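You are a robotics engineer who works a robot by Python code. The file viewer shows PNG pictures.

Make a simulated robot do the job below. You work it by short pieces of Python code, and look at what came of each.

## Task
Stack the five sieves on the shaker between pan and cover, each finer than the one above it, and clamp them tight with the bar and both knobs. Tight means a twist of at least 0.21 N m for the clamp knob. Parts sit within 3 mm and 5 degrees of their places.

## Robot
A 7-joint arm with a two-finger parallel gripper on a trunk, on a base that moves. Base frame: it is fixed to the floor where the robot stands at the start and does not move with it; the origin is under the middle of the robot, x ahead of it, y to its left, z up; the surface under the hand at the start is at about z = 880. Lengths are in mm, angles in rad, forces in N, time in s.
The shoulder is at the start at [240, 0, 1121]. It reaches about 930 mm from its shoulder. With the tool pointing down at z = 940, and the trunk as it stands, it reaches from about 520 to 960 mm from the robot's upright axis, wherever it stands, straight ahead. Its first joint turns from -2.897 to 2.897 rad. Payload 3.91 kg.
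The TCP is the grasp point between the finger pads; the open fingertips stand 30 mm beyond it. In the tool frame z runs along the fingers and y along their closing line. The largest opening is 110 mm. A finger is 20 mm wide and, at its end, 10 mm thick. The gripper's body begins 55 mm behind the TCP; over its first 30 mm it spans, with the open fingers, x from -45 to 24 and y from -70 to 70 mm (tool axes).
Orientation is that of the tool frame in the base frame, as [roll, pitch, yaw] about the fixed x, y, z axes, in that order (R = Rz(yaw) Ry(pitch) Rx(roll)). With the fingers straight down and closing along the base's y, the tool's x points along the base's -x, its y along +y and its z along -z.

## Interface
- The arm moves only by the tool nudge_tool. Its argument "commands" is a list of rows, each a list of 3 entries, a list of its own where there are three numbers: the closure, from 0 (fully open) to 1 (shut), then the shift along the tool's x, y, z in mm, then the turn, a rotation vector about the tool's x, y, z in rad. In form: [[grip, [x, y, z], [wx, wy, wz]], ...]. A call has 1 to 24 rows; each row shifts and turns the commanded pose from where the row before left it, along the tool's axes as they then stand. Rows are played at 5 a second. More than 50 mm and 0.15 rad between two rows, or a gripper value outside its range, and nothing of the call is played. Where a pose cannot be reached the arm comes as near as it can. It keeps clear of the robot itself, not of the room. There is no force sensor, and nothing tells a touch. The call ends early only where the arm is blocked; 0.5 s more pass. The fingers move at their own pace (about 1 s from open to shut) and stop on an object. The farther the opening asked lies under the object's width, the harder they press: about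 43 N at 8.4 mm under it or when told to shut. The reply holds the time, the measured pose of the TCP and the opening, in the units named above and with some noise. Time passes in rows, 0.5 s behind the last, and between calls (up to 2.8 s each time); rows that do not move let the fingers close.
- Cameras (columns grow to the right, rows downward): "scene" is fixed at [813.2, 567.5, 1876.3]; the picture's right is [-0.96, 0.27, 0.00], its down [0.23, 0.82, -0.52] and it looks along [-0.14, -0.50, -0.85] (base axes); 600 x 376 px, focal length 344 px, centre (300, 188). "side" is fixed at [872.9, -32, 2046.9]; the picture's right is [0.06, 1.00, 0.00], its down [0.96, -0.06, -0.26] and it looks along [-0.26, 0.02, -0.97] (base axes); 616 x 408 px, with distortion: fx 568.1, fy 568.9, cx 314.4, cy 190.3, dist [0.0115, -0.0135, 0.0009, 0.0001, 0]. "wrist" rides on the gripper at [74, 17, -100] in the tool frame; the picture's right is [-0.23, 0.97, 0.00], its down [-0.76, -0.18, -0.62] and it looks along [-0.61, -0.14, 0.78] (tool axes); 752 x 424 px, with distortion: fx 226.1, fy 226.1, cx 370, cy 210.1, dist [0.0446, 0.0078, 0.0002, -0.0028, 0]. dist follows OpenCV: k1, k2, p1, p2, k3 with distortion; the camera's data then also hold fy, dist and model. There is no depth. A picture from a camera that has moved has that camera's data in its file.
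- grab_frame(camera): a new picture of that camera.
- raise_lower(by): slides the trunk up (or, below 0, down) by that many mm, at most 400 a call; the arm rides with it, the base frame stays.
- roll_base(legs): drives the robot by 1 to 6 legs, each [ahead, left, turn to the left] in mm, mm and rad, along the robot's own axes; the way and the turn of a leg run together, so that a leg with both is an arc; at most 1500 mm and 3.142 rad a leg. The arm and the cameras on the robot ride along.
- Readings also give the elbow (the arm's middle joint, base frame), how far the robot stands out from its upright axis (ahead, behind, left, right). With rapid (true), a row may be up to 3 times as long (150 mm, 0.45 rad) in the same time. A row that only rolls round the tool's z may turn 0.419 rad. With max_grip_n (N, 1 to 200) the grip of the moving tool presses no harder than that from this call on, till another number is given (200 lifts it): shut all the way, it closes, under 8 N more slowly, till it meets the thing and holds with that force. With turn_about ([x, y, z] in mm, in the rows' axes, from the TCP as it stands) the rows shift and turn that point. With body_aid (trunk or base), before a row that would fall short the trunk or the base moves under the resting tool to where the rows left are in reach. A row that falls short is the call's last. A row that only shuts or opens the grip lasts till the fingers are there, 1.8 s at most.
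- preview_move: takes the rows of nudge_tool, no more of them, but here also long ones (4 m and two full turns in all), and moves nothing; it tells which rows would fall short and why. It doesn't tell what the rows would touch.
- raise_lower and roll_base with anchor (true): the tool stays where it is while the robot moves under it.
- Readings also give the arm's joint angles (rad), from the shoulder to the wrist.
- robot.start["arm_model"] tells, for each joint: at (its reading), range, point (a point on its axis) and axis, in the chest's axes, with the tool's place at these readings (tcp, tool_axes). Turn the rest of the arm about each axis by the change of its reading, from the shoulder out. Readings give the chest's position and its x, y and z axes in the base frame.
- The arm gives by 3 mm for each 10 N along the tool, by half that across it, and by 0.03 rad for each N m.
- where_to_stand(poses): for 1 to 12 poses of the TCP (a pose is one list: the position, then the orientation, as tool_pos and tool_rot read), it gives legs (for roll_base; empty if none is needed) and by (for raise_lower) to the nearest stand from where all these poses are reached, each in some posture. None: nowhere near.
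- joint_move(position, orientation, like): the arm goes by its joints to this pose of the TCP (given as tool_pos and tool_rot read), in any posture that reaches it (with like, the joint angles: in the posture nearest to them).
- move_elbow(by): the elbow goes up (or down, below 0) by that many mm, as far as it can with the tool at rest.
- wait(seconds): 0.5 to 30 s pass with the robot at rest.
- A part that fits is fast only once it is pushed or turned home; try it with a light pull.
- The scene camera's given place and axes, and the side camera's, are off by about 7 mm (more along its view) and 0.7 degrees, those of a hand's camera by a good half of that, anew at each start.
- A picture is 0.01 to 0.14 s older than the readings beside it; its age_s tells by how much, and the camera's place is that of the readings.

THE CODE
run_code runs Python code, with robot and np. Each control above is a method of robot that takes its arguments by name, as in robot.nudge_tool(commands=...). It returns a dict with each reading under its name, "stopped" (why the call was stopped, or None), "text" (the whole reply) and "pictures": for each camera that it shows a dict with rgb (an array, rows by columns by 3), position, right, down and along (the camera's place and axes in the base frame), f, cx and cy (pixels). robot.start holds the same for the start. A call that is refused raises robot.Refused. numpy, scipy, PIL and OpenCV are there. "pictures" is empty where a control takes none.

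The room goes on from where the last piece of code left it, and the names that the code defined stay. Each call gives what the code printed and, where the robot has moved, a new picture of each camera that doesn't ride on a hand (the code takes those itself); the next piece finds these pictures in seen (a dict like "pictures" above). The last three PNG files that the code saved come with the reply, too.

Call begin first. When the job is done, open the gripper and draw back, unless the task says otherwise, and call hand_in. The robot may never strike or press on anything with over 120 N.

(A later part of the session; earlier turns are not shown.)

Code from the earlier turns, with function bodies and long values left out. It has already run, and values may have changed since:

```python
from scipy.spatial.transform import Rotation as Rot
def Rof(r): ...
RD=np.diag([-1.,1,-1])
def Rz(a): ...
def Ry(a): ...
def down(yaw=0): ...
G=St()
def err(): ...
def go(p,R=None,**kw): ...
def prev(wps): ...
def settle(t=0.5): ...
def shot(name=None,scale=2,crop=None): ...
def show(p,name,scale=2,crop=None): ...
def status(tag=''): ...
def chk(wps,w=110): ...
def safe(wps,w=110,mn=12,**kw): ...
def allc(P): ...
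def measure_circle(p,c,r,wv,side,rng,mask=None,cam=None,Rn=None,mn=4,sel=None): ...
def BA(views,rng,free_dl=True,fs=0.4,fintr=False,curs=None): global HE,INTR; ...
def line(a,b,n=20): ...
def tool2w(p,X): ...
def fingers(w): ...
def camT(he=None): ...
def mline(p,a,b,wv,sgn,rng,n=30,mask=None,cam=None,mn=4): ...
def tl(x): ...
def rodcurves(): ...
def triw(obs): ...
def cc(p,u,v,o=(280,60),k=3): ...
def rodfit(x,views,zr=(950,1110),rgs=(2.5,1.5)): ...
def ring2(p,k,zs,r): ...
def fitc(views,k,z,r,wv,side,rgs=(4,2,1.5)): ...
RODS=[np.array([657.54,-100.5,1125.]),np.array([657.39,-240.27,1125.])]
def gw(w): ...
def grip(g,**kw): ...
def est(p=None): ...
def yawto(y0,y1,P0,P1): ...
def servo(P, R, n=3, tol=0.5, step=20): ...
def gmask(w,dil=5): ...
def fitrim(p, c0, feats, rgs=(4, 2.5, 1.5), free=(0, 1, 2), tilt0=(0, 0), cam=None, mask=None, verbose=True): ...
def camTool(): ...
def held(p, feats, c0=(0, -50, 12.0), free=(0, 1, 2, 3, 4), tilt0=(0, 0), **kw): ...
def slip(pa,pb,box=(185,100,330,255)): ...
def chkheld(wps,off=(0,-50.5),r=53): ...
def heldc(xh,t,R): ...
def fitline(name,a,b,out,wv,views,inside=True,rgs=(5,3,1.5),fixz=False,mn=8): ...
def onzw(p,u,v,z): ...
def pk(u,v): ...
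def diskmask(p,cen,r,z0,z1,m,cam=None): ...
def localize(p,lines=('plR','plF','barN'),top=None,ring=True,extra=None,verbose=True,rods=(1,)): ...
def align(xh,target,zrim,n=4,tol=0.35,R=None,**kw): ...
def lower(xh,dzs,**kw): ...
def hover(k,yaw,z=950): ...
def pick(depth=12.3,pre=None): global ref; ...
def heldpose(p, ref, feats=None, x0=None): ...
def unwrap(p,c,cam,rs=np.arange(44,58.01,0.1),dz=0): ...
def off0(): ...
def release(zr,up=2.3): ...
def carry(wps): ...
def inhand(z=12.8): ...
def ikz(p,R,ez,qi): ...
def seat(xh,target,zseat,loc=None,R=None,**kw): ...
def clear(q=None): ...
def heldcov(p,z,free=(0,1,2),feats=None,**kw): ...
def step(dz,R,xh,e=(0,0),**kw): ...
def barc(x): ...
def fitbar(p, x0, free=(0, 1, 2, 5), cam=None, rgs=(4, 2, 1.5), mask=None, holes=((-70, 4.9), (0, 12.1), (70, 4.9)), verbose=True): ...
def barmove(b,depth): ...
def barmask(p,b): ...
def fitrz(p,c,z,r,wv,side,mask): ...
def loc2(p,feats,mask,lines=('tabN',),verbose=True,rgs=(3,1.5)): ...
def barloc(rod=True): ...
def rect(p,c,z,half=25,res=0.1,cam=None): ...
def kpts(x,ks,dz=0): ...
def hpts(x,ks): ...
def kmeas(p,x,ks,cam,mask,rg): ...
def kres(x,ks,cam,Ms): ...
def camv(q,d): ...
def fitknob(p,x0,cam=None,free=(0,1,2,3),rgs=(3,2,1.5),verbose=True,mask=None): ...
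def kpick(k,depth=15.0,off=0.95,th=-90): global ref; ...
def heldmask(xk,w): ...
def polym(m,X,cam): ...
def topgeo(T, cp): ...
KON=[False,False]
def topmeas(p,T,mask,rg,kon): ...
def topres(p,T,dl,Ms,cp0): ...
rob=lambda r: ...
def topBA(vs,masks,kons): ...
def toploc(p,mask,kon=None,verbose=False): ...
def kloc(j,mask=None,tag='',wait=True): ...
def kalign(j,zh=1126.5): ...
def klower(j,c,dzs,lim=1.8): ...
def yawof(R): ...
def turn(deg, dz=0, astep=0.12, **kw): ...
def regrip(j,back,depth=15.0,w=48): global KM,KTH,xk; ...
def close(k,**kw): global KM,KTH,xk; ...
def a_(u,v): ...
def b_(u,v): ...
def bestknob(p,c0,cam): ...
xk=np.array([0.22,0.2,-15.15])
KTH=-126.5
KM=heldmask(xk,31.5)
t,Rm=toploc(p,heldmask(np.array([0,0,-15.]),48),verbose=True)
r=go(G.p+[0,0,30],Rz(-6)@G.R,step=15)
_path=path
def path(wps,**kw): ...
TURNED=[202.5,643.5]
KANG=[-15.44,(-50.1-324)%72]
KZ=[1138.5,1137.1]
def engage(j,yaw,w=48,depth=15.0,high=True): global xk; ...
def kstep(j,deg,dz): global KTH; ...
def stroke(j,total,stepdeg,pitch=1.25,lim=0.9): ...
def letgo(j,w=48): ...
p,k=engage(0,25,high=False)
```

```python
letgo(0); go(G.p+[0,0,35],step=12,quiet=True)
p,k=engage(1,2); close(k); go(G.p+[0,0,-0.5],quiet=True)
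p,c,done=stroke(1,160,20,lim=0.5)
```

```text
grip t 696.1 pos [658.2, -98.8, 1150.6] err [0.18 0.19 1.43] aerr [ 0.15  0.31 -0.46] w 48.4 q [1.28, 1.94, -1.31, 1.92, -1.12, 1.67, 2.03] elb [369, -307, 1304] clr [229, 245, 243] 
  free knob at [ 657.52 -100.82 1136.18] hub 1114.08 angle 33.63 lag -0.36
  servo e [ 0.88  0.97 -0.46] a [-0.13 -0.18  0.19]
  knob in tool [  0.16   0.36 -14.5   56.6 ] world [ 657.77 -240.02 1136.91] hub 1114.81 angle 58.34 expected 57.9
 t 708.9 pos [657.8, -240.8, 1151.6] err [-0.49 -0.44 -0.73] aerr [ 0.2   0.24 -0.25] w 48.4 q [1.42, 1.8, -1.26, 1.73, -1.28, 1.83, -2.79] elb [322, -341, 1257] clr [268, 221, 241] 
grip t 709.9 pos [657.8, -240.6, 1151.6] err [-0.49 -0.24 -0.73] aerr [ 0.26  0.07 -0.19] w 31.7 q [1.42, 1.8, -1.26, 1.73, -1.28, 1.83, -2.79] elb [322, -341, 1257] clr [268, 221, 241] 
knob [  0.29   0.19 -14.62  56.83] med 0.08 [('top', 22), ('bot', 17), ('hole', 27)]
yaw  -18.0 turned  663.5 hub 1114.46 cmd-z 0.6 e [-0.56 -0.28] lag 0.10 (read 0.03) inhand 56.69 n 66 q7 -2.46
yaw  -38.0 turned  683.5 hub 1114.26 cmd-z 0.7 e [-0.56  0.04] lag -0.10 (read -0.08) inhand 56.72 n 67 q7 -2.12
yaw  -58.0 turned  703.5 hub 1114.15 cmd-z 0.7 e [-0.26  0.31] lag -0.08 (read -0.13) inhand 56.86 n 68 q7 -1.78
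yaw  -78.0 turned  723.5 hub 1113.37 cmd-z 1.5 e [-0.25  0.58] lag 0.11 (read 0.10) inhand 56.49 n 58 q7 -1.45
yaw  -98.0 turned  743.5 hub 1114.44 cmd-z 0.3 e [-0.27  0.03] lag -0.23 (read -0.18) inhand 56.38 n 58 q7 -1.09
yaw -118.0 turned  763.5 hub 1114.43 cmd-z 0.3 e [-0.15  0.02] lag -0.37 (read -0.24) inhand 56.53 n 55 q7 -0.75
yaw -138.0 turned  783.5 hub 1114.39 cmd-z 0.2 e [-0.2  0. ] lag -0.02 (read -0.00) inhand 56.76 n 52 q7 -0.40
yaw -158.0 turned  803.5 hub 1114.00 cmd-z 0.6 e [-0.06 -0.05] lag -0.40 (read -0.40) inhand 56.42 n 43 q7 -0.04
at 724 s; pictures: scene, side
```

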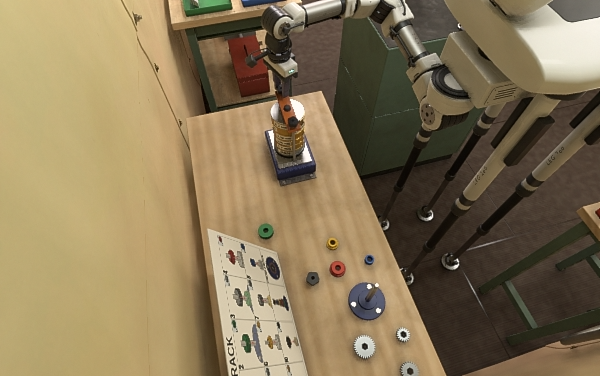

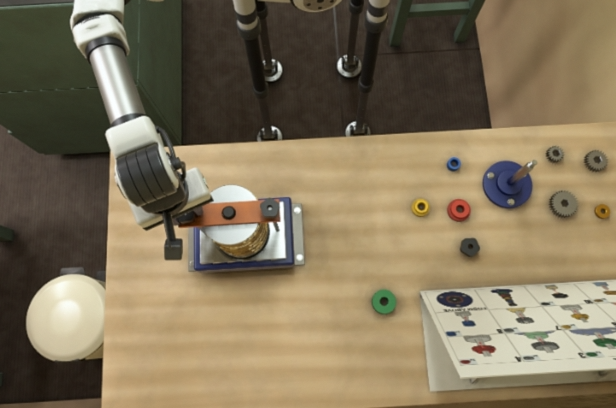

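```python
go(G.p+[0,0,-0.8],quiet=True)
p,c,done=stroke(1,160,8,lim=0.45)
```

```text
yaw -166.0 turned  811.5 hub 1113.95 cmd-z -0.2 e [-0.07  0.07] lag -0.29 (read -0.31) inhand 56.69 n 42 q7 0.09
yaw -174.0 turned  819.5 hub 1113.99 cmd-z -0.3 e [ 0.02 -0.24] lag -0.23 (read -0.21) inhand 56.61 n 44 q7 0.23
yaw  178.0 turned  827.5 hub 1113.80 cmd-z -0.1 e [ 0.03 -0.41] lag -0.29 (read -0.23) inhand 56.33 n 47 q7 0.37
yaw  170.0 turned  835.5 hub 1113.74 cmd-z -0.1 e [ 0.08 -0.5 ] lag -0.13 (read -0.08) inhand 56.47 n 52 q7 0.50
yaw  162.0 turned  843.5 hub 1113.77 cmd-z -0.2 e [-0.03 -0.4 ] lag -0.25 (read -0.28) inhand 57.07 n 61 q7 0.65
yaw  154.0 turned  851.5 hub 1113.70 cmd-z -0.1 e [ 0.07 -0.34] lag -0.08 (read -0.01) inhand 57.13 n 64 q7 0.79
yaw  146.0 turned  859.5 hub 1113.70 cmd-z -0.1 e [ 0.11 -0.36] lag -0.16 (read -0.20) inhand 57.06 n 62 q7 0.92
yaw  138.0 turned  867.5 hub 1113.46 cmd-z 0.1 e [ 0.26 -0.47] lag -0.26 (read -0.28) inhand 57.27 n 63 q7 1.07
yaw  130.0 turned  875.5 hub 1113.67 cmd-z -0.2 e [ 0.21 -0.43] lag -0.31 (read -0.25) inhand 57.27 n 65 q7 1.20
yaw  122.0 turned  883.5 hub 1113.58 cmd-z -0.1 e [ 0.21 -0.38] lag -0.06 (read -0.10) inhand 57.39 n 62 q7 1.35
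yaw  114.0 turned  891.5 hub 1113.22 cmd-z 0.2 e [ 0.35 -0.54] lag -0.32 (read -0.23) inhand 57.33 n 61 q7 1.49
yaw  106.0 turned  899.5 hub 1113.53 cmd-z -0.1 e [-0.13 -0.42] lag -0.35 (read -0.37) inhand 57.27 n 60 q7 1.62
yaw   98.0 turned  907.5 hub 1113.85 cmd-z -0.5 e [ 0.34 -0.31] lag -0.19 (read -0.28) inhand 57.39 n 64 q7 1.76
yaw   90.0 turned  915.5 hub 1113.46 cmd-z -0.1 e [-0.17 -0.46] lag -0.22 (read -0.24) inhand 57.53 n 66 q7 1.90
yaw   82.0 turned  923.5 hub 1113.49 cmd-z -0.1 e [-0.16 -0.46] lag -0.51 (read -0.61) inhand 57.42 n 68 q7 2.06
yaw   74.0 turned  931.5 hub 1114.00 cmd-z -0.7 e [-0.15 -0.27] lag -0.15 (read -0.17) inhand 57.43 n 68 q7 2.18
yaw   66.0 turned  939.5 hub 1113.65 cmd-z -0.4 e [-0.14 -0.4 ] lag -0.16 (read -0.13) inhand 57.46 n 69 q7 2.31
yaw   58.0 turned  947.5 hub 1113.99 cmd-z -0.7 e [-0.33 -0.38] lag -0.18 (read -0.15) inhand 57.52 n 69 q7 2.46
yaw   50.0 turned  955.5 hub 1113.86 cmd-z -0.6 e [-0.28 -0.39] lag -0.42 (read -0.46) inhand 57.54 n 69 q7 2.59
yaw   42.0 turned  963.5 hub 1113.69 cmd-z -0.5 e [-0.35 -0.49] lag -0.21 (read -0.20) inhand 57.59 n 69 q7 2.75
at 750 s; pictures: scene, side
```

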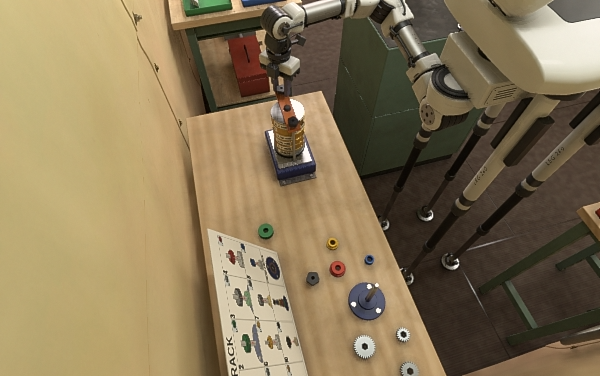

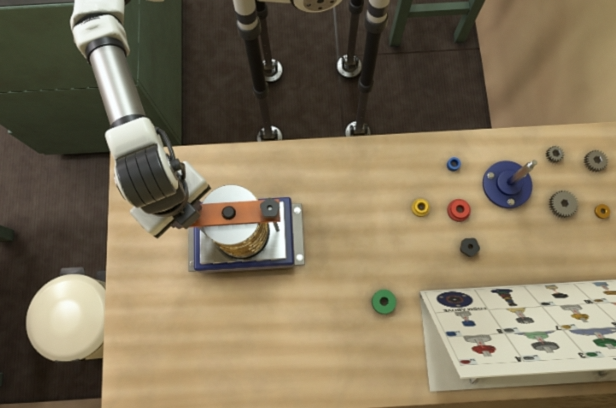

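```python
letgo(1); go(G.p+[0,0,35],step=12,quiet=True)
p,k=engage(0,25); close(k); go(G.p+[0,0,-0.5],quiet=True)
p,c,done=stroke(0,140,20,lim=0.55)
if done>=140: p,c,done=stroke(0,176,8,lim=0.55)
```

```text
grip t 751.3 pos [658.5, -240.2, 1151.3] err [0.01 0.3  1.38] aerr [-0.08 -0.3  -0.26] w 47.4 q [1.46, 1.94, -1.38, 1.74, -1.17, 1.68, 2.75] elb [310, -327, 1301] clr [269, 228, 251] 
  free knob at [ 657.66 -239.75 1136.07] hub 1113.97 angle 27.33 lag -0.23
Traceback (most recent call last):
  File "code90", line 2, in <module>
    p,k=engage(0,25); close(k); go(G.p+[0,0,-0.5],quiet=True)
        ~~~~~~^^^^^^
  File "code86", line 7, in engage
    q=G.r['joint angles'][6]; cands=[d for d in(dy-360,dy,dy+360) if -3.0<q-np.radians(d)<2.95]; d=min(cands,key=abs); assert abs(d)<345
                                                                                                   ~~~^^^^^^^^^^^^^^^
ValueError: min() iterable argument is empty
at 753 s; pictures: scene, side
```

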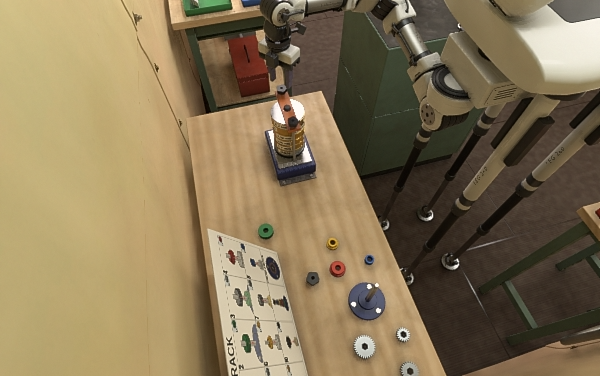

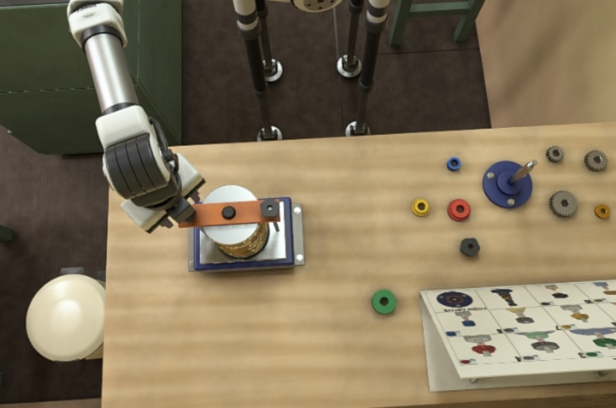

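```python
def cross(j):
    y0=yawof(G.R); d=np.degrees(G.r['joint angles'][6])
    safe(yawto(y0,y0+d,G.p,np.r_[RODS[j][:2],1184]),w=48,mn=-99,quiet=True); status()
cross(0)
p,k=engage(0,25); close(k); go(G.p+[0,0,-0.5],quiet=True)
p,c,done=stroke(0,140,20,lim=0.55)
if done>=140: p,c,done=stroke(0,176,8,lim=0.55)
```

```text
t 757.6 pos [659.7, -99.3, 1186.6] err [2.16 1.2  2.6 ] aerr [-0.18 -0.12 -0.14] w 47.4 q [1.23, 1.87, -1.18, 1.86, -1.16, 1.84, 0.44] elb [384, -307, 1280] clr [253, 253, 252] 
  servo e [-0.29 -0.22 -2.61] a [-0.11  0.06  0.34]
  knob in tool [ -0.08   0.63 -15.11  81.08] world [ 657.67 -100.5  1136.46] hub 1114.36 angle 33.89 expected 33.63
 t 767.4 pos [657.9, -102.0, 1150.9] err [-0.84 -1.36 -0.85] aerr [-0.29 -0.01 -0.21] w 47.4 q [1.24, 1.81, -1.22, 1.92, -1.22, 1.81, -2.81] elb [386, -318, 1262] clr [223, 228, 225] 
grip t 768.4 pos [657.7, -101.6, 1150.8] err [-1.04 -0.96 -0.95] aerr [-0.18  0.04 -0.1 ] w 31.3 q [1.24, 1.81, -1.22, 1.92, -1.22, 1.81, -2.81] elb [385, -320, 1262] clr [223, 228, 225] 
knob [  0.07   0.09 -15.33  80.53] med 0.07 [('top', 23), ('bot', 19), ('hole', 26)]
yaw    5.0 turned  822.5 hub 1113.71 cmd-z 0.0 e [-0.4   0.33] lag -0.27 (read -0.27) inhand 80.43 n 71 q7 -2.47
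yaw  -15.0 turned  842.5 hub 1113.91 cmd-z -0.2 e [-0.37  0.26] lag 0.03 (read 0.07) inhand 80.70 n 65 q7 -2.15
yaw  -35.0 turned  862.5 hub 1113.91 cmd-z -0.3 e [-0.29  0.14] lag -0.12 (read -0.10) inhand 80.57 n 67 q7 -1.82
yaw  -55.0 turned  882.5 hub 1113.70 cmd-z -0.2 e [-0.15  0.21] lag -0.05 (read 0.02) inhand 80.57 n 68 q7 -1.48
yaw  -75.0 turned  902.5 hub 1113.29 cmd-z 0.2 e [-0.05  0.27] lag -0.03 (read -0.03) inhand 80.73 n 67 q7 -1.12
yaw  -95.0 turned  922.5 hub 1113.05 cmd-z 0.4 e [0.3  0.29] lag -0.12 (read -0.20) inhand 80.78 n 59 q7 -0.77
yaw -115.0 turned  942.5 hub 1113.29 cmd-z 0.0 e [0.38 0.16] lag -0.08 (read -0.03) inhand 80.64 n 56 q7 -0.43
yaw -123.0 turned  950.5 hub 1113.09 cmd-z 0.2 e [0.37 0.19] lag -0.22 (read -0.22) inhand 80.62 n 53 q7 -0.30
yaw -131.0 turned  958.5 hub 1113.25 cmd-z 0.0 e [0.2  0.05] lag -0.03 (read -0.07) inhand 80.48 n 55 q7 -0.14
yaw -139.0 turned  966.5 hub 1112.79 cmd-z 0.5 e [0.31 0.31] lag -0.34 (read -0.32) inhand 80.53 n 55 q7 -0.01
yaw -147.0 turned  974.5 hub 1113.10 cmd-z 0.1 e [0.24 0.17] lag -0.38 (read -0.34) inhand 80.42 n 54 q7 0.13
yaw -155.0 turned  982.5 hub 1113.29 cmd-z -0.1 e [ 0.23 -0.03] lag -0.30 (read -0.31) inhand 80.67 n 40 q7 0.27
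yaw -163.0 turned  990.5 hub 1113.39 cmd-z -0.2 e [ 0.11 -0.2 ] lag -0.09 (read -0.10) inhand 80.31 n 38 q7 0.42
yaw -171.0 turned  998.5 hub 1113.24 cmd-z -0.1 e [ 0.2  -0.26] lag 0.02 (read 0.05) inhand 80.05 n 42 q7 0.55
yaw -179.0 turned 1006.5 hub 1113.09 cmd-z 0.0 e [ 0.22 -0.27] lag 0.10 (read 0.09) inhand 80.84 n 47 q7 0.68
yaw  173.0 turned 1014.5 hub 1113.12 cmd-z -0.0 e [ 0.1  -0.35] lag -0.12 (read -0.16) inhand 80.25 n 52 q7 0.83
yaw  165.0 turned 1022.5 hub 1113.32 cmd-z -0.3 e [ 0.02 -0.31] lag 0.10 (read 0.10) inhand 79.91 n 56 q7 0.96
yaw  157.0 turned 1030.5 hub 1113.29 cmd-z -0.3 e [-0.01 -0.25] lag -0.19 (read -0.26) inhand 79.50 n 56 q7 1.11
yaw  149.0 turned 1038.5 hub 1113.30 cmd-z -0.3 e [-0.08 -0.23] lag -0.36 (read -0.46) inhand 79.23 n 57 q7 1.24
yaw  141.0 turned 1046.5 hub 1112.91 cmd-z 0.1 e [ 0.1  -0.18] lag -0.17 (read -0.13) inhand 78.79 n 60 q7 1.40
yaw  133.0 turned 1054.5 hub 1113.66 cmd-z -0.7 e [-0.36 -0.3 ] lag -0.14 (read -0.15) inhand 78.86 n 66 q7 1.52
yaw  125.0 turned 1062.5 hub 1112.90 cmd-z 0.0 e [-0.15 -0.25] lag -0.40 (read -0.40) inhand 78.73 n 67 q7 1.66
yaw  117.0 turned 1070.5 hub 1112.56 cmd-z 0.3 e [-0.06 -0.08] lag -0.20 (read -0.20) inhand 78.70 n 68 q7 1.82
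yaw  109.0 turned 1078.5 hub 1112.92 cmd-z -0.1 e [-0.15  0.31] lag -0.26 (read -0.22) inhand 78.52 n 67 q7 1.95
yaw  101.0 turned 1086.5 hub 1112.98 cmd-z -0.1 e [-0.14  0.25] lag -0.43 (read -0.35) inhand 78.46 n 67 q7 2.09
yaw   93.0 turned 1094.5 hub 1112.83 cmd-z -0.0 e [-0.11 -0.21] lag -0.23 (read -0.20) inhand 78.61 n 69 q7 2.22
yaw   85.0 turned 1102.5 hub 1112.63 cmd-z 0.1 e [-0.3  -0.46] lag 0.03 (read 0.00) inhand 78.53 n 69 q7 2.37
yaw   77.0 turned 1110.5 hub 1112.82 cmd-z -0.1 e [-0.2 -0.4] lag -0.26 (read -0.19) inhand 78.29 n 71 q7 2.50
yaw   69.0 turned 1118.5 hub 1112.97 cmd-z -0.2 e [-0.26 -0.18] lag -0.35 (read -0.27) inhand 78.29 n 70 q7 2.64
at 807 s; pictures: scene, side
```

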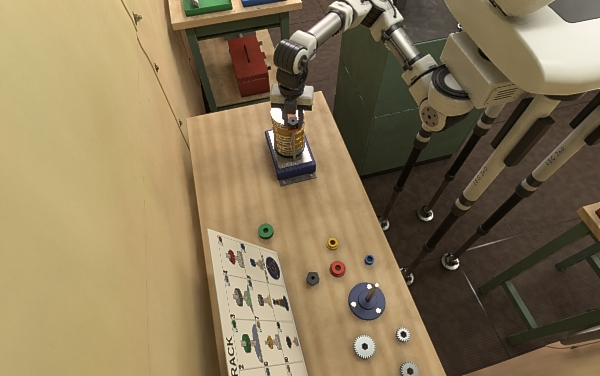

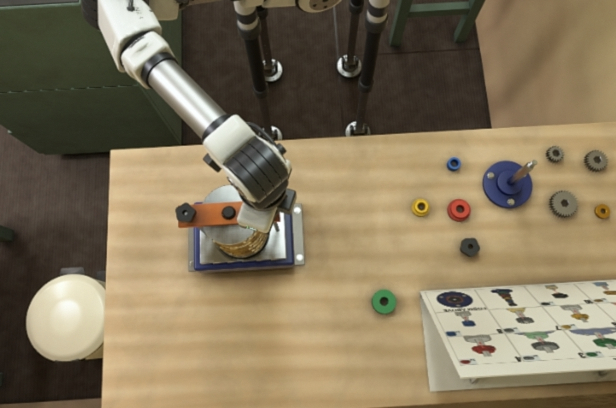

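```python
letgo(0); go(G.p+[0,0,35],step=12,quiet=True)
y0=yawof(G.R)
safe([([657,-20,1190],down(y0+70)),([657,20,1190],down(y0+140)),([657,20,1190],down(-77))],w=48,g=gw(100))
Rv=down(-77)@Ry(-48); Pv=np.array([657,-10,1150.])
print(prev([(Pv,Rv)]),chk([(Pv,Rv)],100), Pv+Rv@camT()[0])
safe([(Pv,Rv)],w=100); settle(); pv=shot(); show(np.rot90(pv['rgb'][110:270,270:470],2).copy(),'a',7)
```

```text
grip t 808.3 pos [659.5, -101.0, 1150.8] err [ 0.68 -0.38  0.64] aerr [-0.11  0.2  -0.33] w 47.9 q [1.29, 1.97, -1.33, 1.92, -1.11, 1.65, 2.64] elb [365, -303, 1314] clr [228, 246, 244] 
  free knob at [ 657.75 -100.18 1135.21] hub 1113.11 angle 2.44 lag -0.37
 t 816.9 pos [657.7, 18.9, 1190.6] err [ 0.7 -1.1  0.6] aerr [-0.13 -0.18 -0.1 ] w 100.7 q [0.96, 1.86, -1.15, 1.9, -1.15, 1.86, -0.74] elb [461, -261, 1280] clr [235, 240, 229] 
every row is in reach (np.float64(62.8), 'fing') [ 649.15  114.04 1165.48]
 t 818.9 pos [656.6, -11.7, 1150.2] err [-0.4 -1.7  0.2] aerr [0.19 0.15 0.19] w 100.7 q [0.78, 2.16, -1.56, 2.08, -1.5, 2.01, -0.61] elb [477, -182, 1368] clr [240, 296, 259]
at 819 s; pictures: scene, side, a.png
```

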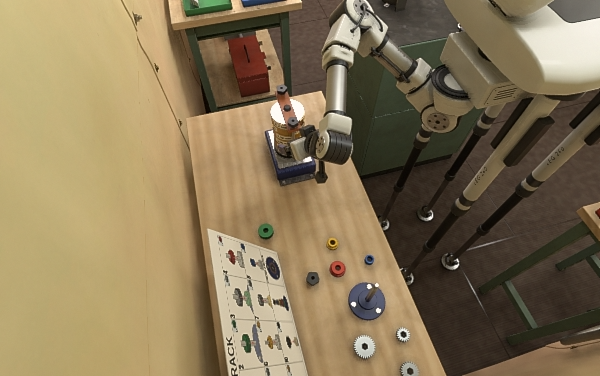

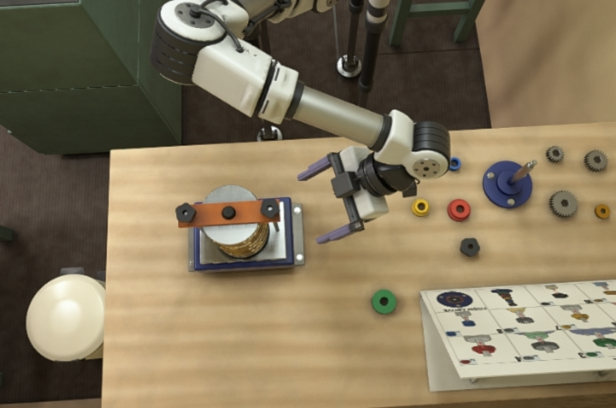

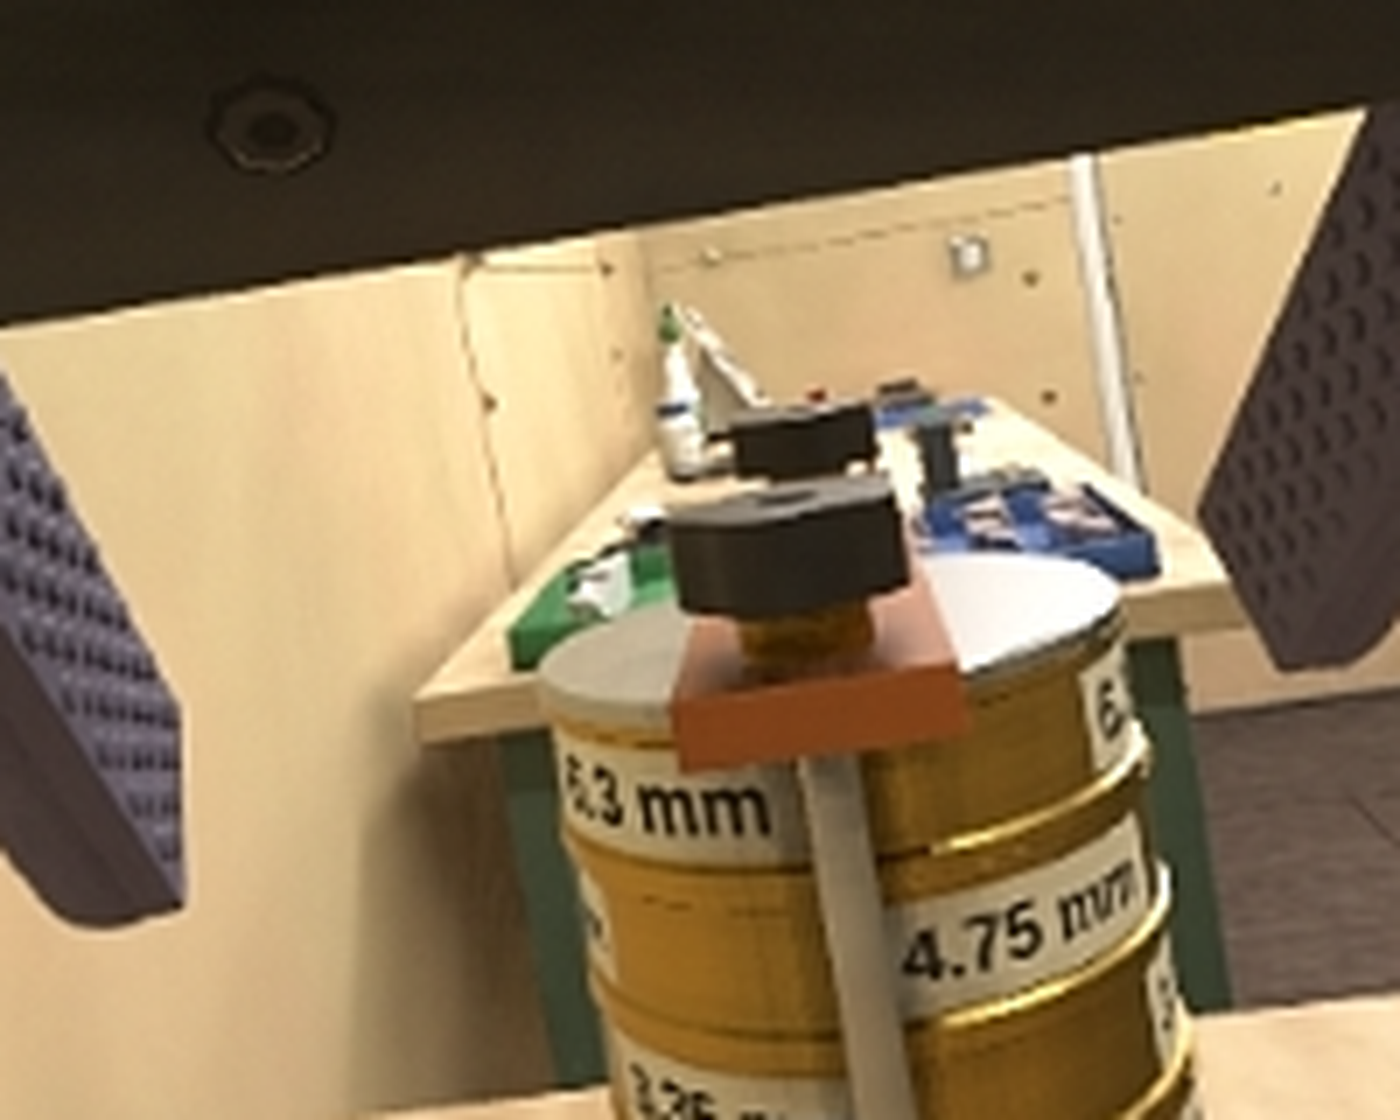

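```python
import inspect
print(TURNED,KANG,KZ,KON)
status()
```

```text
[1118.5, 963.5] [np.float64(146.43537418377122), np.float64(99.33488892353415)] [np.float64(1135.206266464113), np.float64(1136.071694982507)] [True, True]
 t 819.4 pos [656.8, -11.7, 1150.4] err [-0.2 -1.7  0.4] aerr [0.24 0.16 0.08] w 100.7 q [0.78, 2.16, -1.56, 2.08, -1.49, 2.01, -0.61] elb [477, -184, 1367] clr [240, 296, 259]
at 819 s; pictures: none, as the robot has not moved
```

```python
safe([([657,20,1190],down(-77))],w=100,g=gw(48)); status()
cross(1)
p,k=engage(1,2,high=True)
close(k)
go(G.p+[0,0,-0.5],quiet=True)
p,c,done=stroke(1,120,30,lim=0.6)
show(p) if 'show' in globals() else None
```

```text
t 821.3 pos [656.7, 20.7, 1190.3] err [-0.3  0.7  0.3] aerr [-0.06  0.26  0.08] w 47.4 q [0.98, 1.9, -1.18, 1.89, -1.12, 1.82, -0.76] elb [456, -261, 1293] clr [242, 251, 240] 
 t 821.3 pos [656.7, 20.7, 1190.3] err [-0.3  0.7  0.3] aerr [-0.06  0.26  0.08] w 47.4 q [0.98, 1.9, -1.18, 1.89, -1.12, 1.82, -0.76] elb [456, -261, 1293] clr [242, 251, 240] 
 t 823.2 pos [656.9, -239.0, 1185.2] err [-0.49  1.27  1.2 ] aerr [-0.1  -0.05 -0.1 ] w 47.4 q [1.43, 1.89, -1.26, 1.69, -1.2, 1.82, -0.68] elb [325, -329, 1286] clr [297, 255, 274] 
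  servo e [ 0.88 -0.68 -0.33] a [0.18 0.07 0.32]
  knob in tool [ -0.63   0.23 -14.99  97.04] world [ 657.73 -239.9  1135.72] hub 1113.62 angle 27.16 expected 27.33
 t 830.6 pos [659.2, -239.6, 1150.3] err [1.29 0.22 0.06] aerr [-0.2  -0.12  0.04] w 47.4 q [1.43, 1.84, -1.3, 1.74, -1.26, 1.78, -2.8] elb [319, -340, 1269] clr [268, 223, 244] 
grip t 831.6 pos [659.4, -239.6, 1150.2] err [ 1.49  0.22 -0.04] aerr [0.03 0.23 0.04] w 31.7 q [1.43, 1.84, -1.3, 1.73, -1.25, 1.79, -2.8] elb [323, -335, 1271] clr [268, 223, 244] 
knob [ -0.67   0.2  -14.95  97.15] med 0.07 [('top', 24), ('bot', 23), ('hole', 26)]
yaw  -28.0 turned  993.5 hub 1113.36 cmd-z -0.8 e [-0.5  -0.16] lag 0.02 (read 0.01) inhand 97.31 n 75 q7 -2.30
yaw  -58.0 turned 1023.5 hub 1113.13 cmd-z -0.6 e [-0.22  0.22] lag -0.07 (read -0.13) inhand 97.28 n 70 q7 -1.80
yaw  -88.0 turned 1053.5 hub 1112.90 cmd-z -0.5 e [-0.16 -0.05] lag -0.12 (read -0.27) inhand 97.67 n 68 q7 -1.28
yaw -118.0 turned 1083.5 hub 1113.27 cmd-z -1.0 e [-0.17 -0.06] lag 0.20 (read 0.22) inhand 97.51 n 58 q7 -0.77
Traceback (most recent call last):
  File "code94", line 7, in <module>
    show(p) if 'show' in globals() else None
    ~~~~^^^
TypeError: show() missing 1 required positional argument: 'name'
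at 840 s; pictures: scene, side
```

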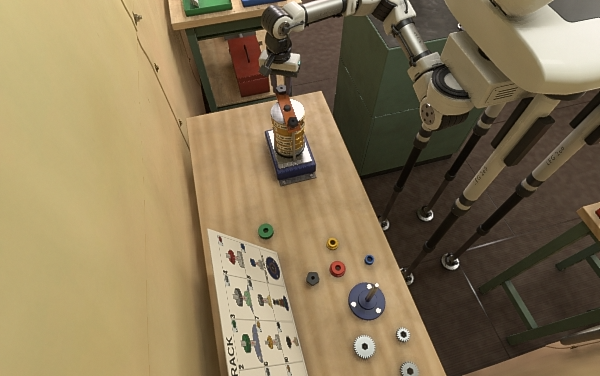

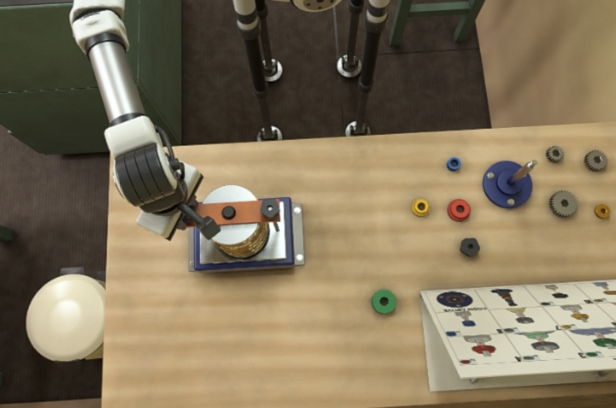

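```python
p,c,done=stroke(1,100,10,lim=0.7)
from PIL import Image
Image.fromarray(p['rgb']).save('w.png')
```

```text
yaw -128.0 turned 1093.5 hub 1113.21 cmd-z -1.0 e [-0.14 -0.02] lag -0.06 (read 0.02) inhand 97.42 n 54 q7 -0.57
yaw -138.0 turned 1103.5 hub 1113.31 cmd-z -1.1 e [-0.29  0.  ] lag 0.08 (read 0.11) inhand 97.30 n 54 q7 -0.41
yaw -148.0 turned 1113.5 hub 1113.01 cmd-z -0.8 e [-0.13 -0.04] lag 0.15 (read 0.20) inhand 96.87 n 54 q7 -0.23
yaw -158.0 turned 1123.5 hub 1113.04 cmd-z -0.9 e [-0.17  0.1 ] lag 0.04 (read 0.06) inhand 97.55 n 48 q7 -0.07
yaw -168.0 turned 1133.5 hub 1113.07 cmd-z -1.0 e [-0.08  0.11] lag 0.18 (read 0.15) inhand 98.24 n 45 q7 0.12
yaw -178.0 turned 1143.5 hub 1113.07 cmd-z -1.0 e [-0.13  0.13] lag 0.02 (read 0.01) inhand 98.71 n 53 q7 0.29
yaw  172.0 turned 1153.5 hub 1112.69 cmd-z -0.7 e [-0.01 -0.42] lag 0.42 (read 0.38) inhand 98.08 n 59 q7 0.46
yaw  162.0 turned 1163.5 hub 1112.92 cmd-z -0.9 e [-0.08 -0.33] lag 0.29 (read 0.30) inhand 97.74 n 59 q7 0.63
yaw  152.0 turned 1173.5 hub 1112.81 cmd-z -0.9 e [ 0.08 -0.3 ] lag 0.25 (read 0.21) inhand 97.48 n 59 q7 0.82
yaw  142.0 turned 1183.5 hub 1112.68 cmd-z -0.8 e [ 0.21 -0.39] lag 0.14 (read 0.13) inhand 97.73 n 60 q7 0.99
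at 853 s; pictures: scene, side, w.png
```

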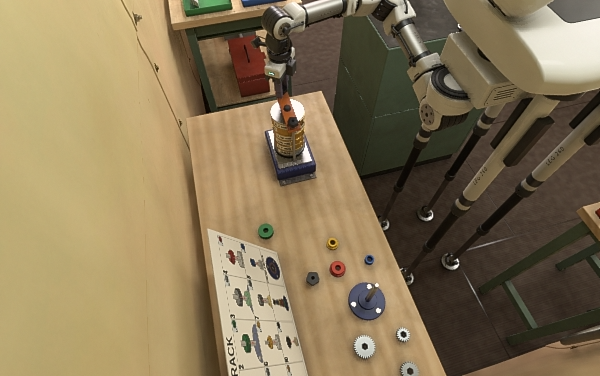

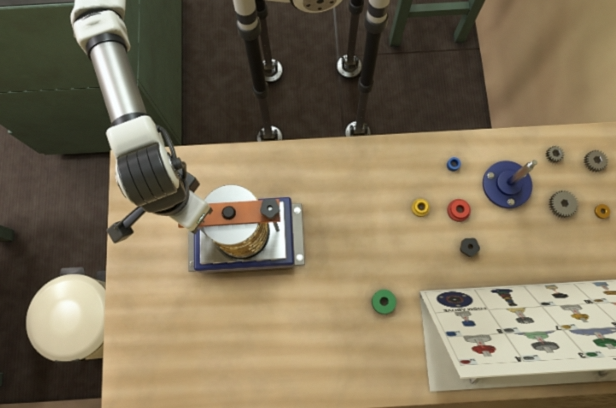

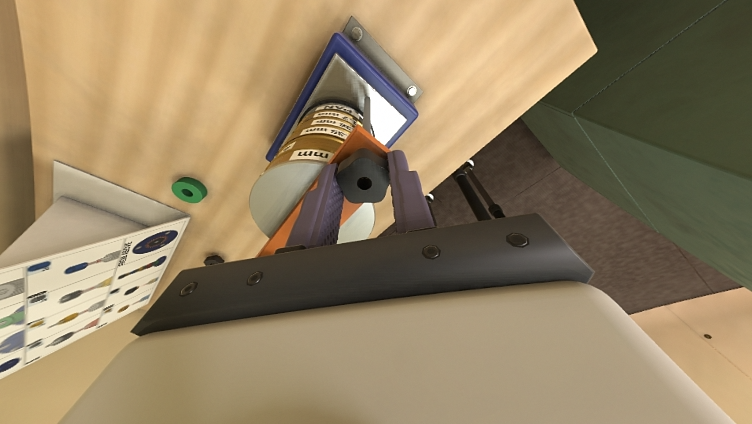

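```python
p,c,done=stroke(1,100,10,lim=0.7)
Image.fromarray(p['rgb']).save('w.png')
```

```text
yaw  132.0 turned 1193.5 hub 1112.58 cmd-z -0.7 e [ 0.21 -0.4 ] lag -0.01 (read 0.04) inhand 97.81 n 62 q7 1.18
yaw  122.0 turned 1203.5 hub 1112.42 cmd-z -0.6 e [ 0.23 -0.39] lag -0.05 (read -0.04) inhand 97.45 n 65 q7 1.35
yaw  112.0 turned 1213.5 hub 1111.94 cmd-z -0.1 e [ 0.04 -0.61] lag 0.31 (read 0.28) inhand 97.68 n 68 q7 1.51
yaw  102.0 turned 1223.5 hub 1112.70 cmd-z -0.9 e [ 0.2  -0.33] lag 0.21 (read 0.14) inhand 97.57 n 73 q7 1.70
yaw   92.0 turned 1233.5 hub 1112.82 cmd-z -1.1 e [-0.02 -0.26] lag 0.07 (read 0.17) inhand 97.67 n 75 q7 1.86
yaw   82.0 turned 1243.5 hub 1113.09 cmd-z -1.4 e [-0.08 -0.21] lag 0.17 (read 0.20) inhand 97.40 n 68 q7 2.04
yaw   72.0 turned 1253.5 hub 1112.82 cmd-z -1.1 e [-0.13 -0.35] lag 0.06 (read 0.17) inhand 97.47 n 68 q7 2.21
yaw   62.0 turned 1263.5 hub 1112.65 cmd-z -1.0 e [-0.21 -0.42] lag 0.05 (read 0.03) inhand 97.43 n 68 q7 2.39
yaw   52.0 turned 1273.5 hub 1112.90 cmd-z -1.3 e [-0.28 -0.47] lag 0.08 (read 0.12) inhand 97.52 n 69 q7 2.56
yaw   42.0 turned 1283.5 hub 1112.68 cmd-z -1.1 e [-0.37 -0.57] lag 0.31 (read 0.32) inhand 97.54 n 72 q7 2.74
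at 866 s; pictures: scene, side, w.png
```

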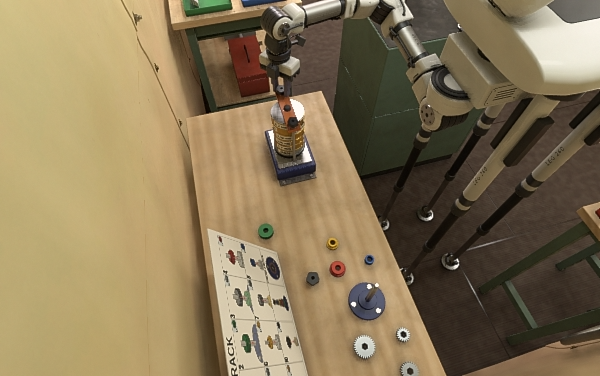

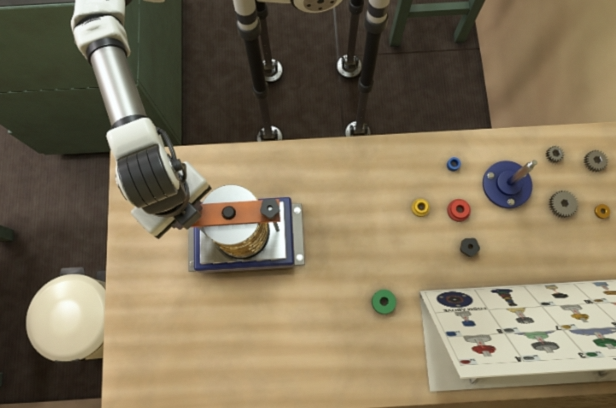

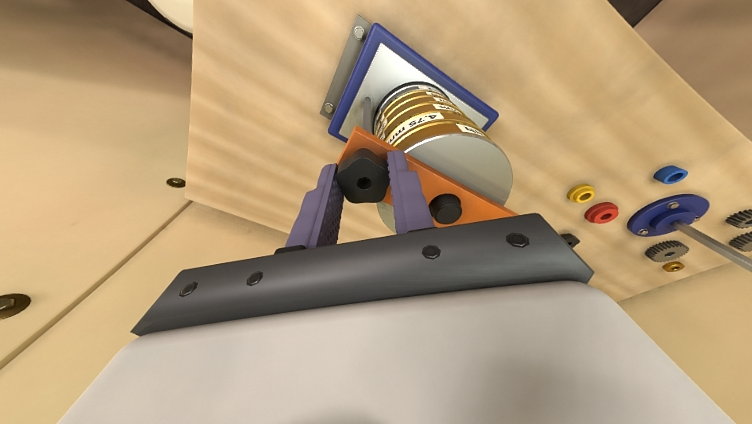

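```python
p=letgo(1)
go(G.p+[0,0,35],step=12,quiet=True)
cross(0)
p,k=engage(0,25,high=True)
close(k)
go(G.p+[0,0,-0.5],quiet=True)
p,c,done=stroke(0,165,15,lim=0.7)
Image.fromarray(p['rgb']).save('w.png')
```

```text
grip t 866.9 pos [658.5, -239.8, 1149.4] err [ 0.63 -0.45  0.77] aerr [-0.1   0.06  0.32] w 48.2 q [1.46, 1.94, -1.38, 1.74, -1.17, 1.69, 2.74] elb [312, -328, 1300] clr [267, 226, 249] 
  free knob at [ 657.69 -239.8  1134.86] hub 1112.76 angle 67.9 lag 0.29
 t 873.3 pos [657.5, -101.3, 1186.2] err [-0.04 -0.8   2.2 ] aerr [ 0.1  -0.03  0.2 ] w 48.2 q [1.24, 1.88, -1.19, 1.86, -1.15, 1.82, 0.42] elb [381, -310, 1288] clr [254, 255, 254] 
  servo e [ 0.5   0.27 -1.83] a [-0.1  -0.02 -0.14]
  knob in tool [  0.19   0.46 -15.01 121.4 ] world [ 657.76 -100.51 1135.23] hub 1113.13 angle 2.45 expected 2.44
 t 883.1 pos [659.5, -100.9, 1149.1] err [ 1.23 -0.43 -1.09] aerr [0.13 0.06 0.19] w 48.2 q [1.24, 1.82, -1.23, 1.92, -1.21, 1.79, -2.82] elb [382, -318, 1262] clr [222, 228, 225] 
grip t 884.1 pos [659.4, -100.6, 1149.1] err [ 1.13 -0.13 -1.09] aerr [0.24 0.11 0.19] w 31.5 q [1.24, 1.82, -1.23, 1.92, -1.21, 1.79, -2.82] elb [382, -318, 1262] clr [221, 227, 224] 
knob [  0.23   0.15 -15.03 121.37] med 0.07 [('top', 22), ('bot', 17), ('hole', 27)]
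yaw   10.0 turned 1133.5 hub 1113.01 cmd-z -0.5 e [-0.25 -0.02] lag -0.28 (read -0.28) inhand 121.33 n 66 q7 -2.57
yaw   -5.0 turned 1148.5 hub 1112.65 cmd-z -0.2 e [-0.37  0.15] lag 0.08 (read 0.10) inhand 121.21 n 68 q7 -2.32
yaw  -20.0 turned 1163.5 hub 1112.92 cmd-z -0.5 e [-0.34  0.17] lag 0.09 (read 0.08) inhand 121.04 n 64 q7 -2.08
yaw  -35.0 turned 1178.5 hub 1112.74 cmd-z -0.4 e [-0.34  0.08] lag -0.30 (read -0.33) inhand 121.11 n 64 q7 -1.82
yaw  -50.0 turned 1193.5 hub 1112.32 cmd-z -0.0 e [-0.43  0.27] lag -0.03 (read 0.00) inhand 120.81 n 60 q7 -1.57
yaw  -65.0 turned 1208.5 hub 1112.17 cmd-z 0.1 e [-0.25  0.26] lag -0.04 (read -0.01) inhand 120.71 n 59 q7 -1.30
yaw  -80.0 turned 1223.5 hub 1112.38 cmd-z -0.2 e [-0.04  0.22] lag -0.04 (read -0.08) inhand 121.04 n 58 q7 -1.05
yaw  -95.0 turned 1238.5 hub 1111.77 cmd-z 0.4 e [0.35 0.4 ] lag 0.12 (read 0.14) inhand 120.27 n 57 q7 -0.79
yaw -110.0 turned 1253.5 hub 1112.25 cmd-z -0.2 e [0.35 0.21] lag -0.34 (read -0.27) inhand 120.84 n 51 q7 -0.50
yaw -125.0 turned 1268.5 hub 1111.88 cmd-z 0.2 e [0.38 0.22] lag 0.06 (read 0.12) inhand 121.26 n 52 q7 -0.27
yaw -140.0 turned 1283.5 hub 1112.06 cmd-z -0.1 e [0.23 0.33] lag -0.06 (read -0.06) inhand 121.15 n 52 q7 0.01
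at 901 s; pictures: scene, side, w.png
```

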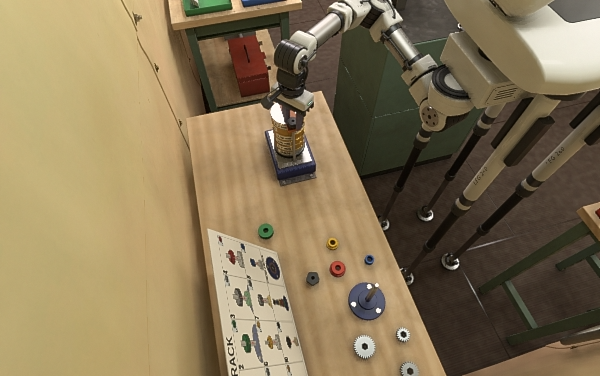

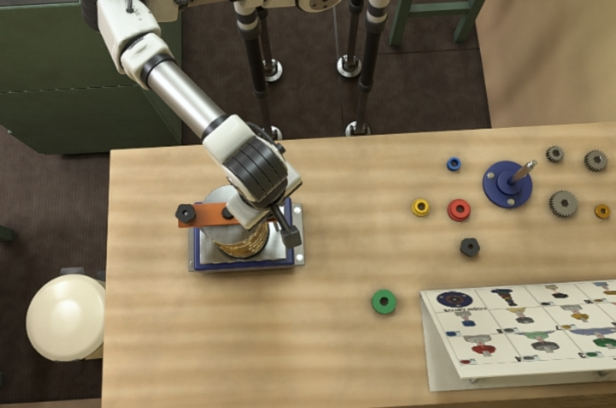

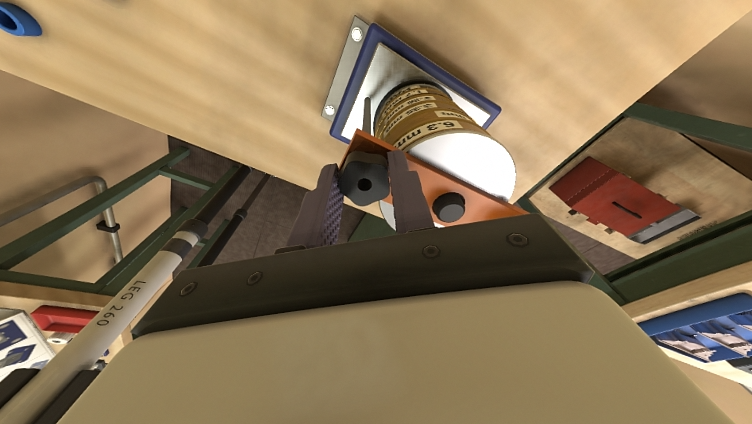

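```python
p,c,done=stroke(0,160,10,lim=0.7)
Image.fromarray(p['rgb']).save('w.png')
```

```text
yaw -150.0 turned 1293.5 hub 1112.48 cmd-z -0.5 e [ 0.06 -0.06] lag -0.16 (read -0.21) inhand 120.79 n 48 q7 0.18
yaw -160.0 turned 1303.5 hub 1112.29 cmd-z -0.4 e [ 0.19 -0.29] lag -0.10 (read -0.12) inhand 120.72 n 44 q7 0.36
yaw -170.0 turned 1313.5 hub 1112.21 cmd-z -0.3 e [ 0.11 -0.22] lag -0.20 (read -0.32) inhand 120.96 n 43 q7 0.52
yaw  180.0 turned 1323.5 hub 1112.13 cmd-z -0.3 e [ 0.17 -0.24] lag -0.10 (read 0.00) inhand 120.22 n 48 q7 0.71
yaw  170.0 turned 1333.5 hub 1112.05 cmd-z -0.2 e [ 0.13 -0.26] lag -0.06 (read -0.20) inhand 120.92 n 52 q7 0.87
yaw  160.0 turned 1343.5 hub 1112.25 cmd-z -0.5 e [ 0.03 -0.22] lag 0.01 (read 0.00) inhand 120.65 n 63 q7 1.06
yaw  150.0 turned 1353.5 hub 1112.07 cmd-z -0.3 e [ 0.1  -0.21] lag 0.12 (read 0.09) inhand 120.75 n 64 q7 1.22
yaw  140.0 turned 1363.5 hub 1111.81 cmd-z -0.1 e [ 0.13 -0.19] lag -0.03 (read -0.05) inhand 120.74 n 65 q7 1.41
yaw  130.0 turned 1373.5 hub 1112.49 cmd-z -0.8 e [-0.32 -0.31] lag -0.05 (read -0.08) inhand 120.85 n 67 q7 1.57
yaw  120.0 turned 1383.5 hub 1111.06 cmd-z 0.6 e [ 0.2  -0.17] lag -0.09 (read -0.05) inhand 120.86 n 67 q7 1.75
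yaw  110.0 turned 1393.5 hub 1111.90 cmd-z -0.3 e [-0.12  0.22] lag -0.10 (read -0.07) inhand 120.87 n 68 q7 1.93
yaw  100.0 turned 1403.5 hub 1111.96 cmd-z -0.4 e [-0.18  0.01] lag -0.01 (read 0.02) inhand 120.93 n 68 q7 2.10
yaw   90.0 turned 1413.5 hub 1111.91 cmd-z -0.4 e [-0.19 -0.27] lag 0.07 (read 0.05) inhand 120.99 n 69 q7 2.26
yaw   80.0 turned 1423.5 hub 1111.85 cmd-z -0.4 e [-0.44 -0.39] lag -0.34 (read -0.38) inhand 120.93 n 69 q7 2.46
yaw   70.0 turned 1433.5 hub 1111.83 cmd-z -0.4 e [-0.49 -0.31] lag -0.09 (read -0.01) inhand 120.96 n 67 q7 2.62
yaw   60.0 turned 1443.5 hub 1111.78 cmd-z -0.3 e [-0.64  0.05] lag 0.05 (read 0.14) inhand 120.90 n 67 q7 2.78
at 921 s; pictures: scene, side, w.png
```

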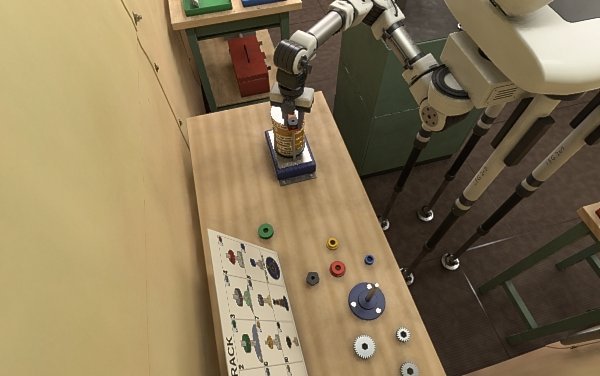

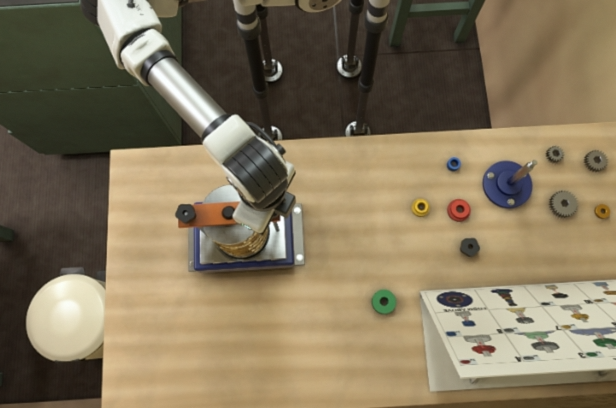

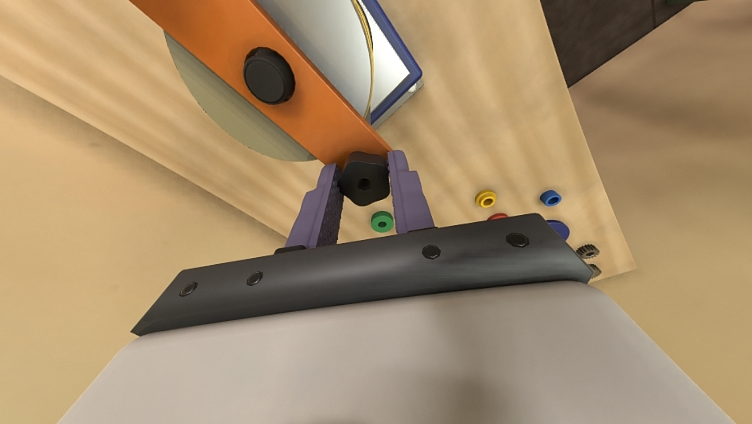

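```python
p=letgo(0)
go(G.p+[0,0,35],step=12,quiet=True)
cross(0)
print(yawof(G.R))
```

```text
grip t 921.6 pos [659.7, -101.7, 1150.7] err [ 1.27 -1.19  2.14] aerr [ 0.1   0.05 -0.38] w 47.5 q [1.3, 2.0, -1.35, 1.92, -1.09, 1.62, 2.78] elb [359, -303, 1320] clr [229, 249, 247] 
  free knob at [ 658.17 -100.48 1133.83] hub 1111.73 angle 36.91 lag -0.47
 t 928.0 pos [658.2, -100.5, 1185.3] err [0.66 0.   1.3 ] aerr [-0.2  -0.08  0.19] w 47.5 q [1.23, 1.87, -1.19, 1.87, -1.16, 1.83, 0.08] elb [384, -310, 1285] clr [252, 254, 252] 
-141.92094432340596
at 928 s; pictures: scene, side
```

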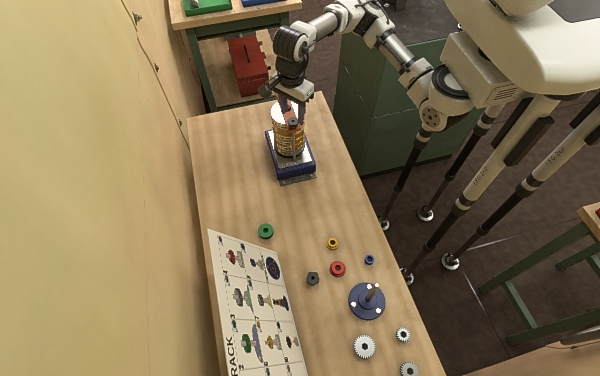

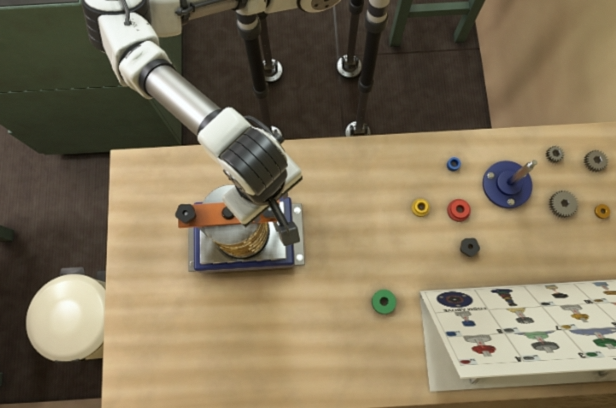

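```python
safe(yawto(-142,-77,G.p,[657,20,1190]),w=48,mn=-99,quiet=True)
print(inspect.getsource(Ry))
Rv=down(-77)@Ry(-48)
print(np.array([657,-10,1150])+Rv@np.array([74,17,-100]), Rv)
safe([([657,10,1170],Rv),([657,-10,1150],Rv)],w=100,g=gw(100)); settle()
p=shot(); print(p['position'],p['along']); show(p,'w',2)
```

```text
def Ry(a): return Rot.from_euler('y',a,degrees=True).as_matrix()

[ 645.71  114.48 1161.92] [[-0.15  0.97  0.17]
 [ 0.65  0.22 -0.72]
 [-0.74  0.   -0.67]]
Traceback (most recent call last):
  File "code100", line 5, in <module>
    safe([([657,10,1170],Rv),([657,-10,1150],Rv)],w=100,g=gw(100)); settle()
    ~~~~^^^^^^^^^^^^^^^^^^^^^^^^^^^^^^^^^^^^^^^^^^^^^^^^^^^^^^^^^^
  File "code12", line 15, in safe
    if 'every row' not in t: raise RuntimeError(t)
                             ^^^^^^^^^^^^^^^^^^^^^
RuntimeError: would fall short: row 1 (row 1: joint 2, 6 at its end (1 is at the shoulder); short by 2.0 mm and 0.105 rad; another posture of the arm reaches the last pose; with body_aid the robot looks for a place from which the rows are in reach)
at 930 s; pictures: scene, side
```

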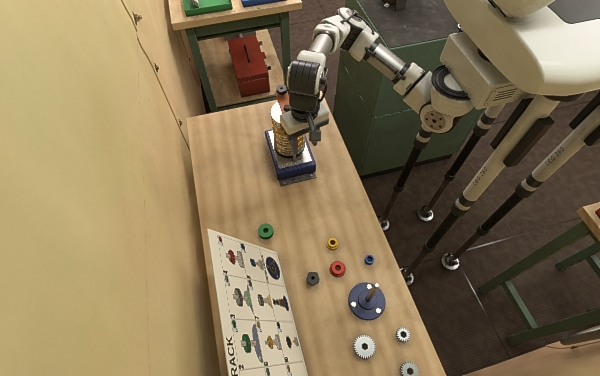

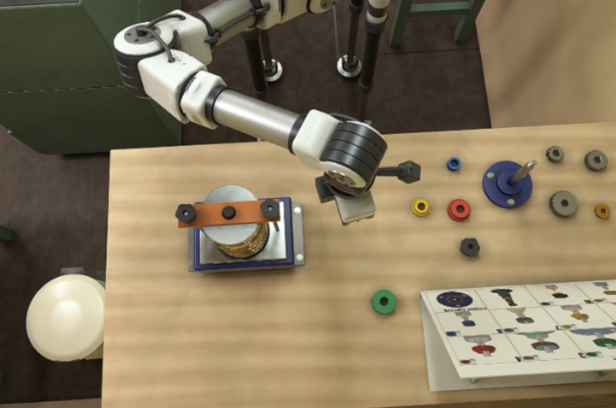

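```python
for wps in ([([657,-10,1150],Rv)], [([657,20,1140],down(-77)),([657,-10,1140],Rv)], [([657,20,1125],down(-77)),([657,-20,1120],Rv)],[([657,20,1125],down(-77)),([657,-30,1105],Rv)]):
    print(chk(wps,100), prev(wps))
```

```text
(np.float64(62.8), 'fing') every row is in reach
(np.float64(61.5), 'fing') every row is in reach
(np.float64(54.1), 'fing') every row is in reach
(np.float64(47.8), 'fing') every row is in reach
at 930 s; pictures: scene, side
```

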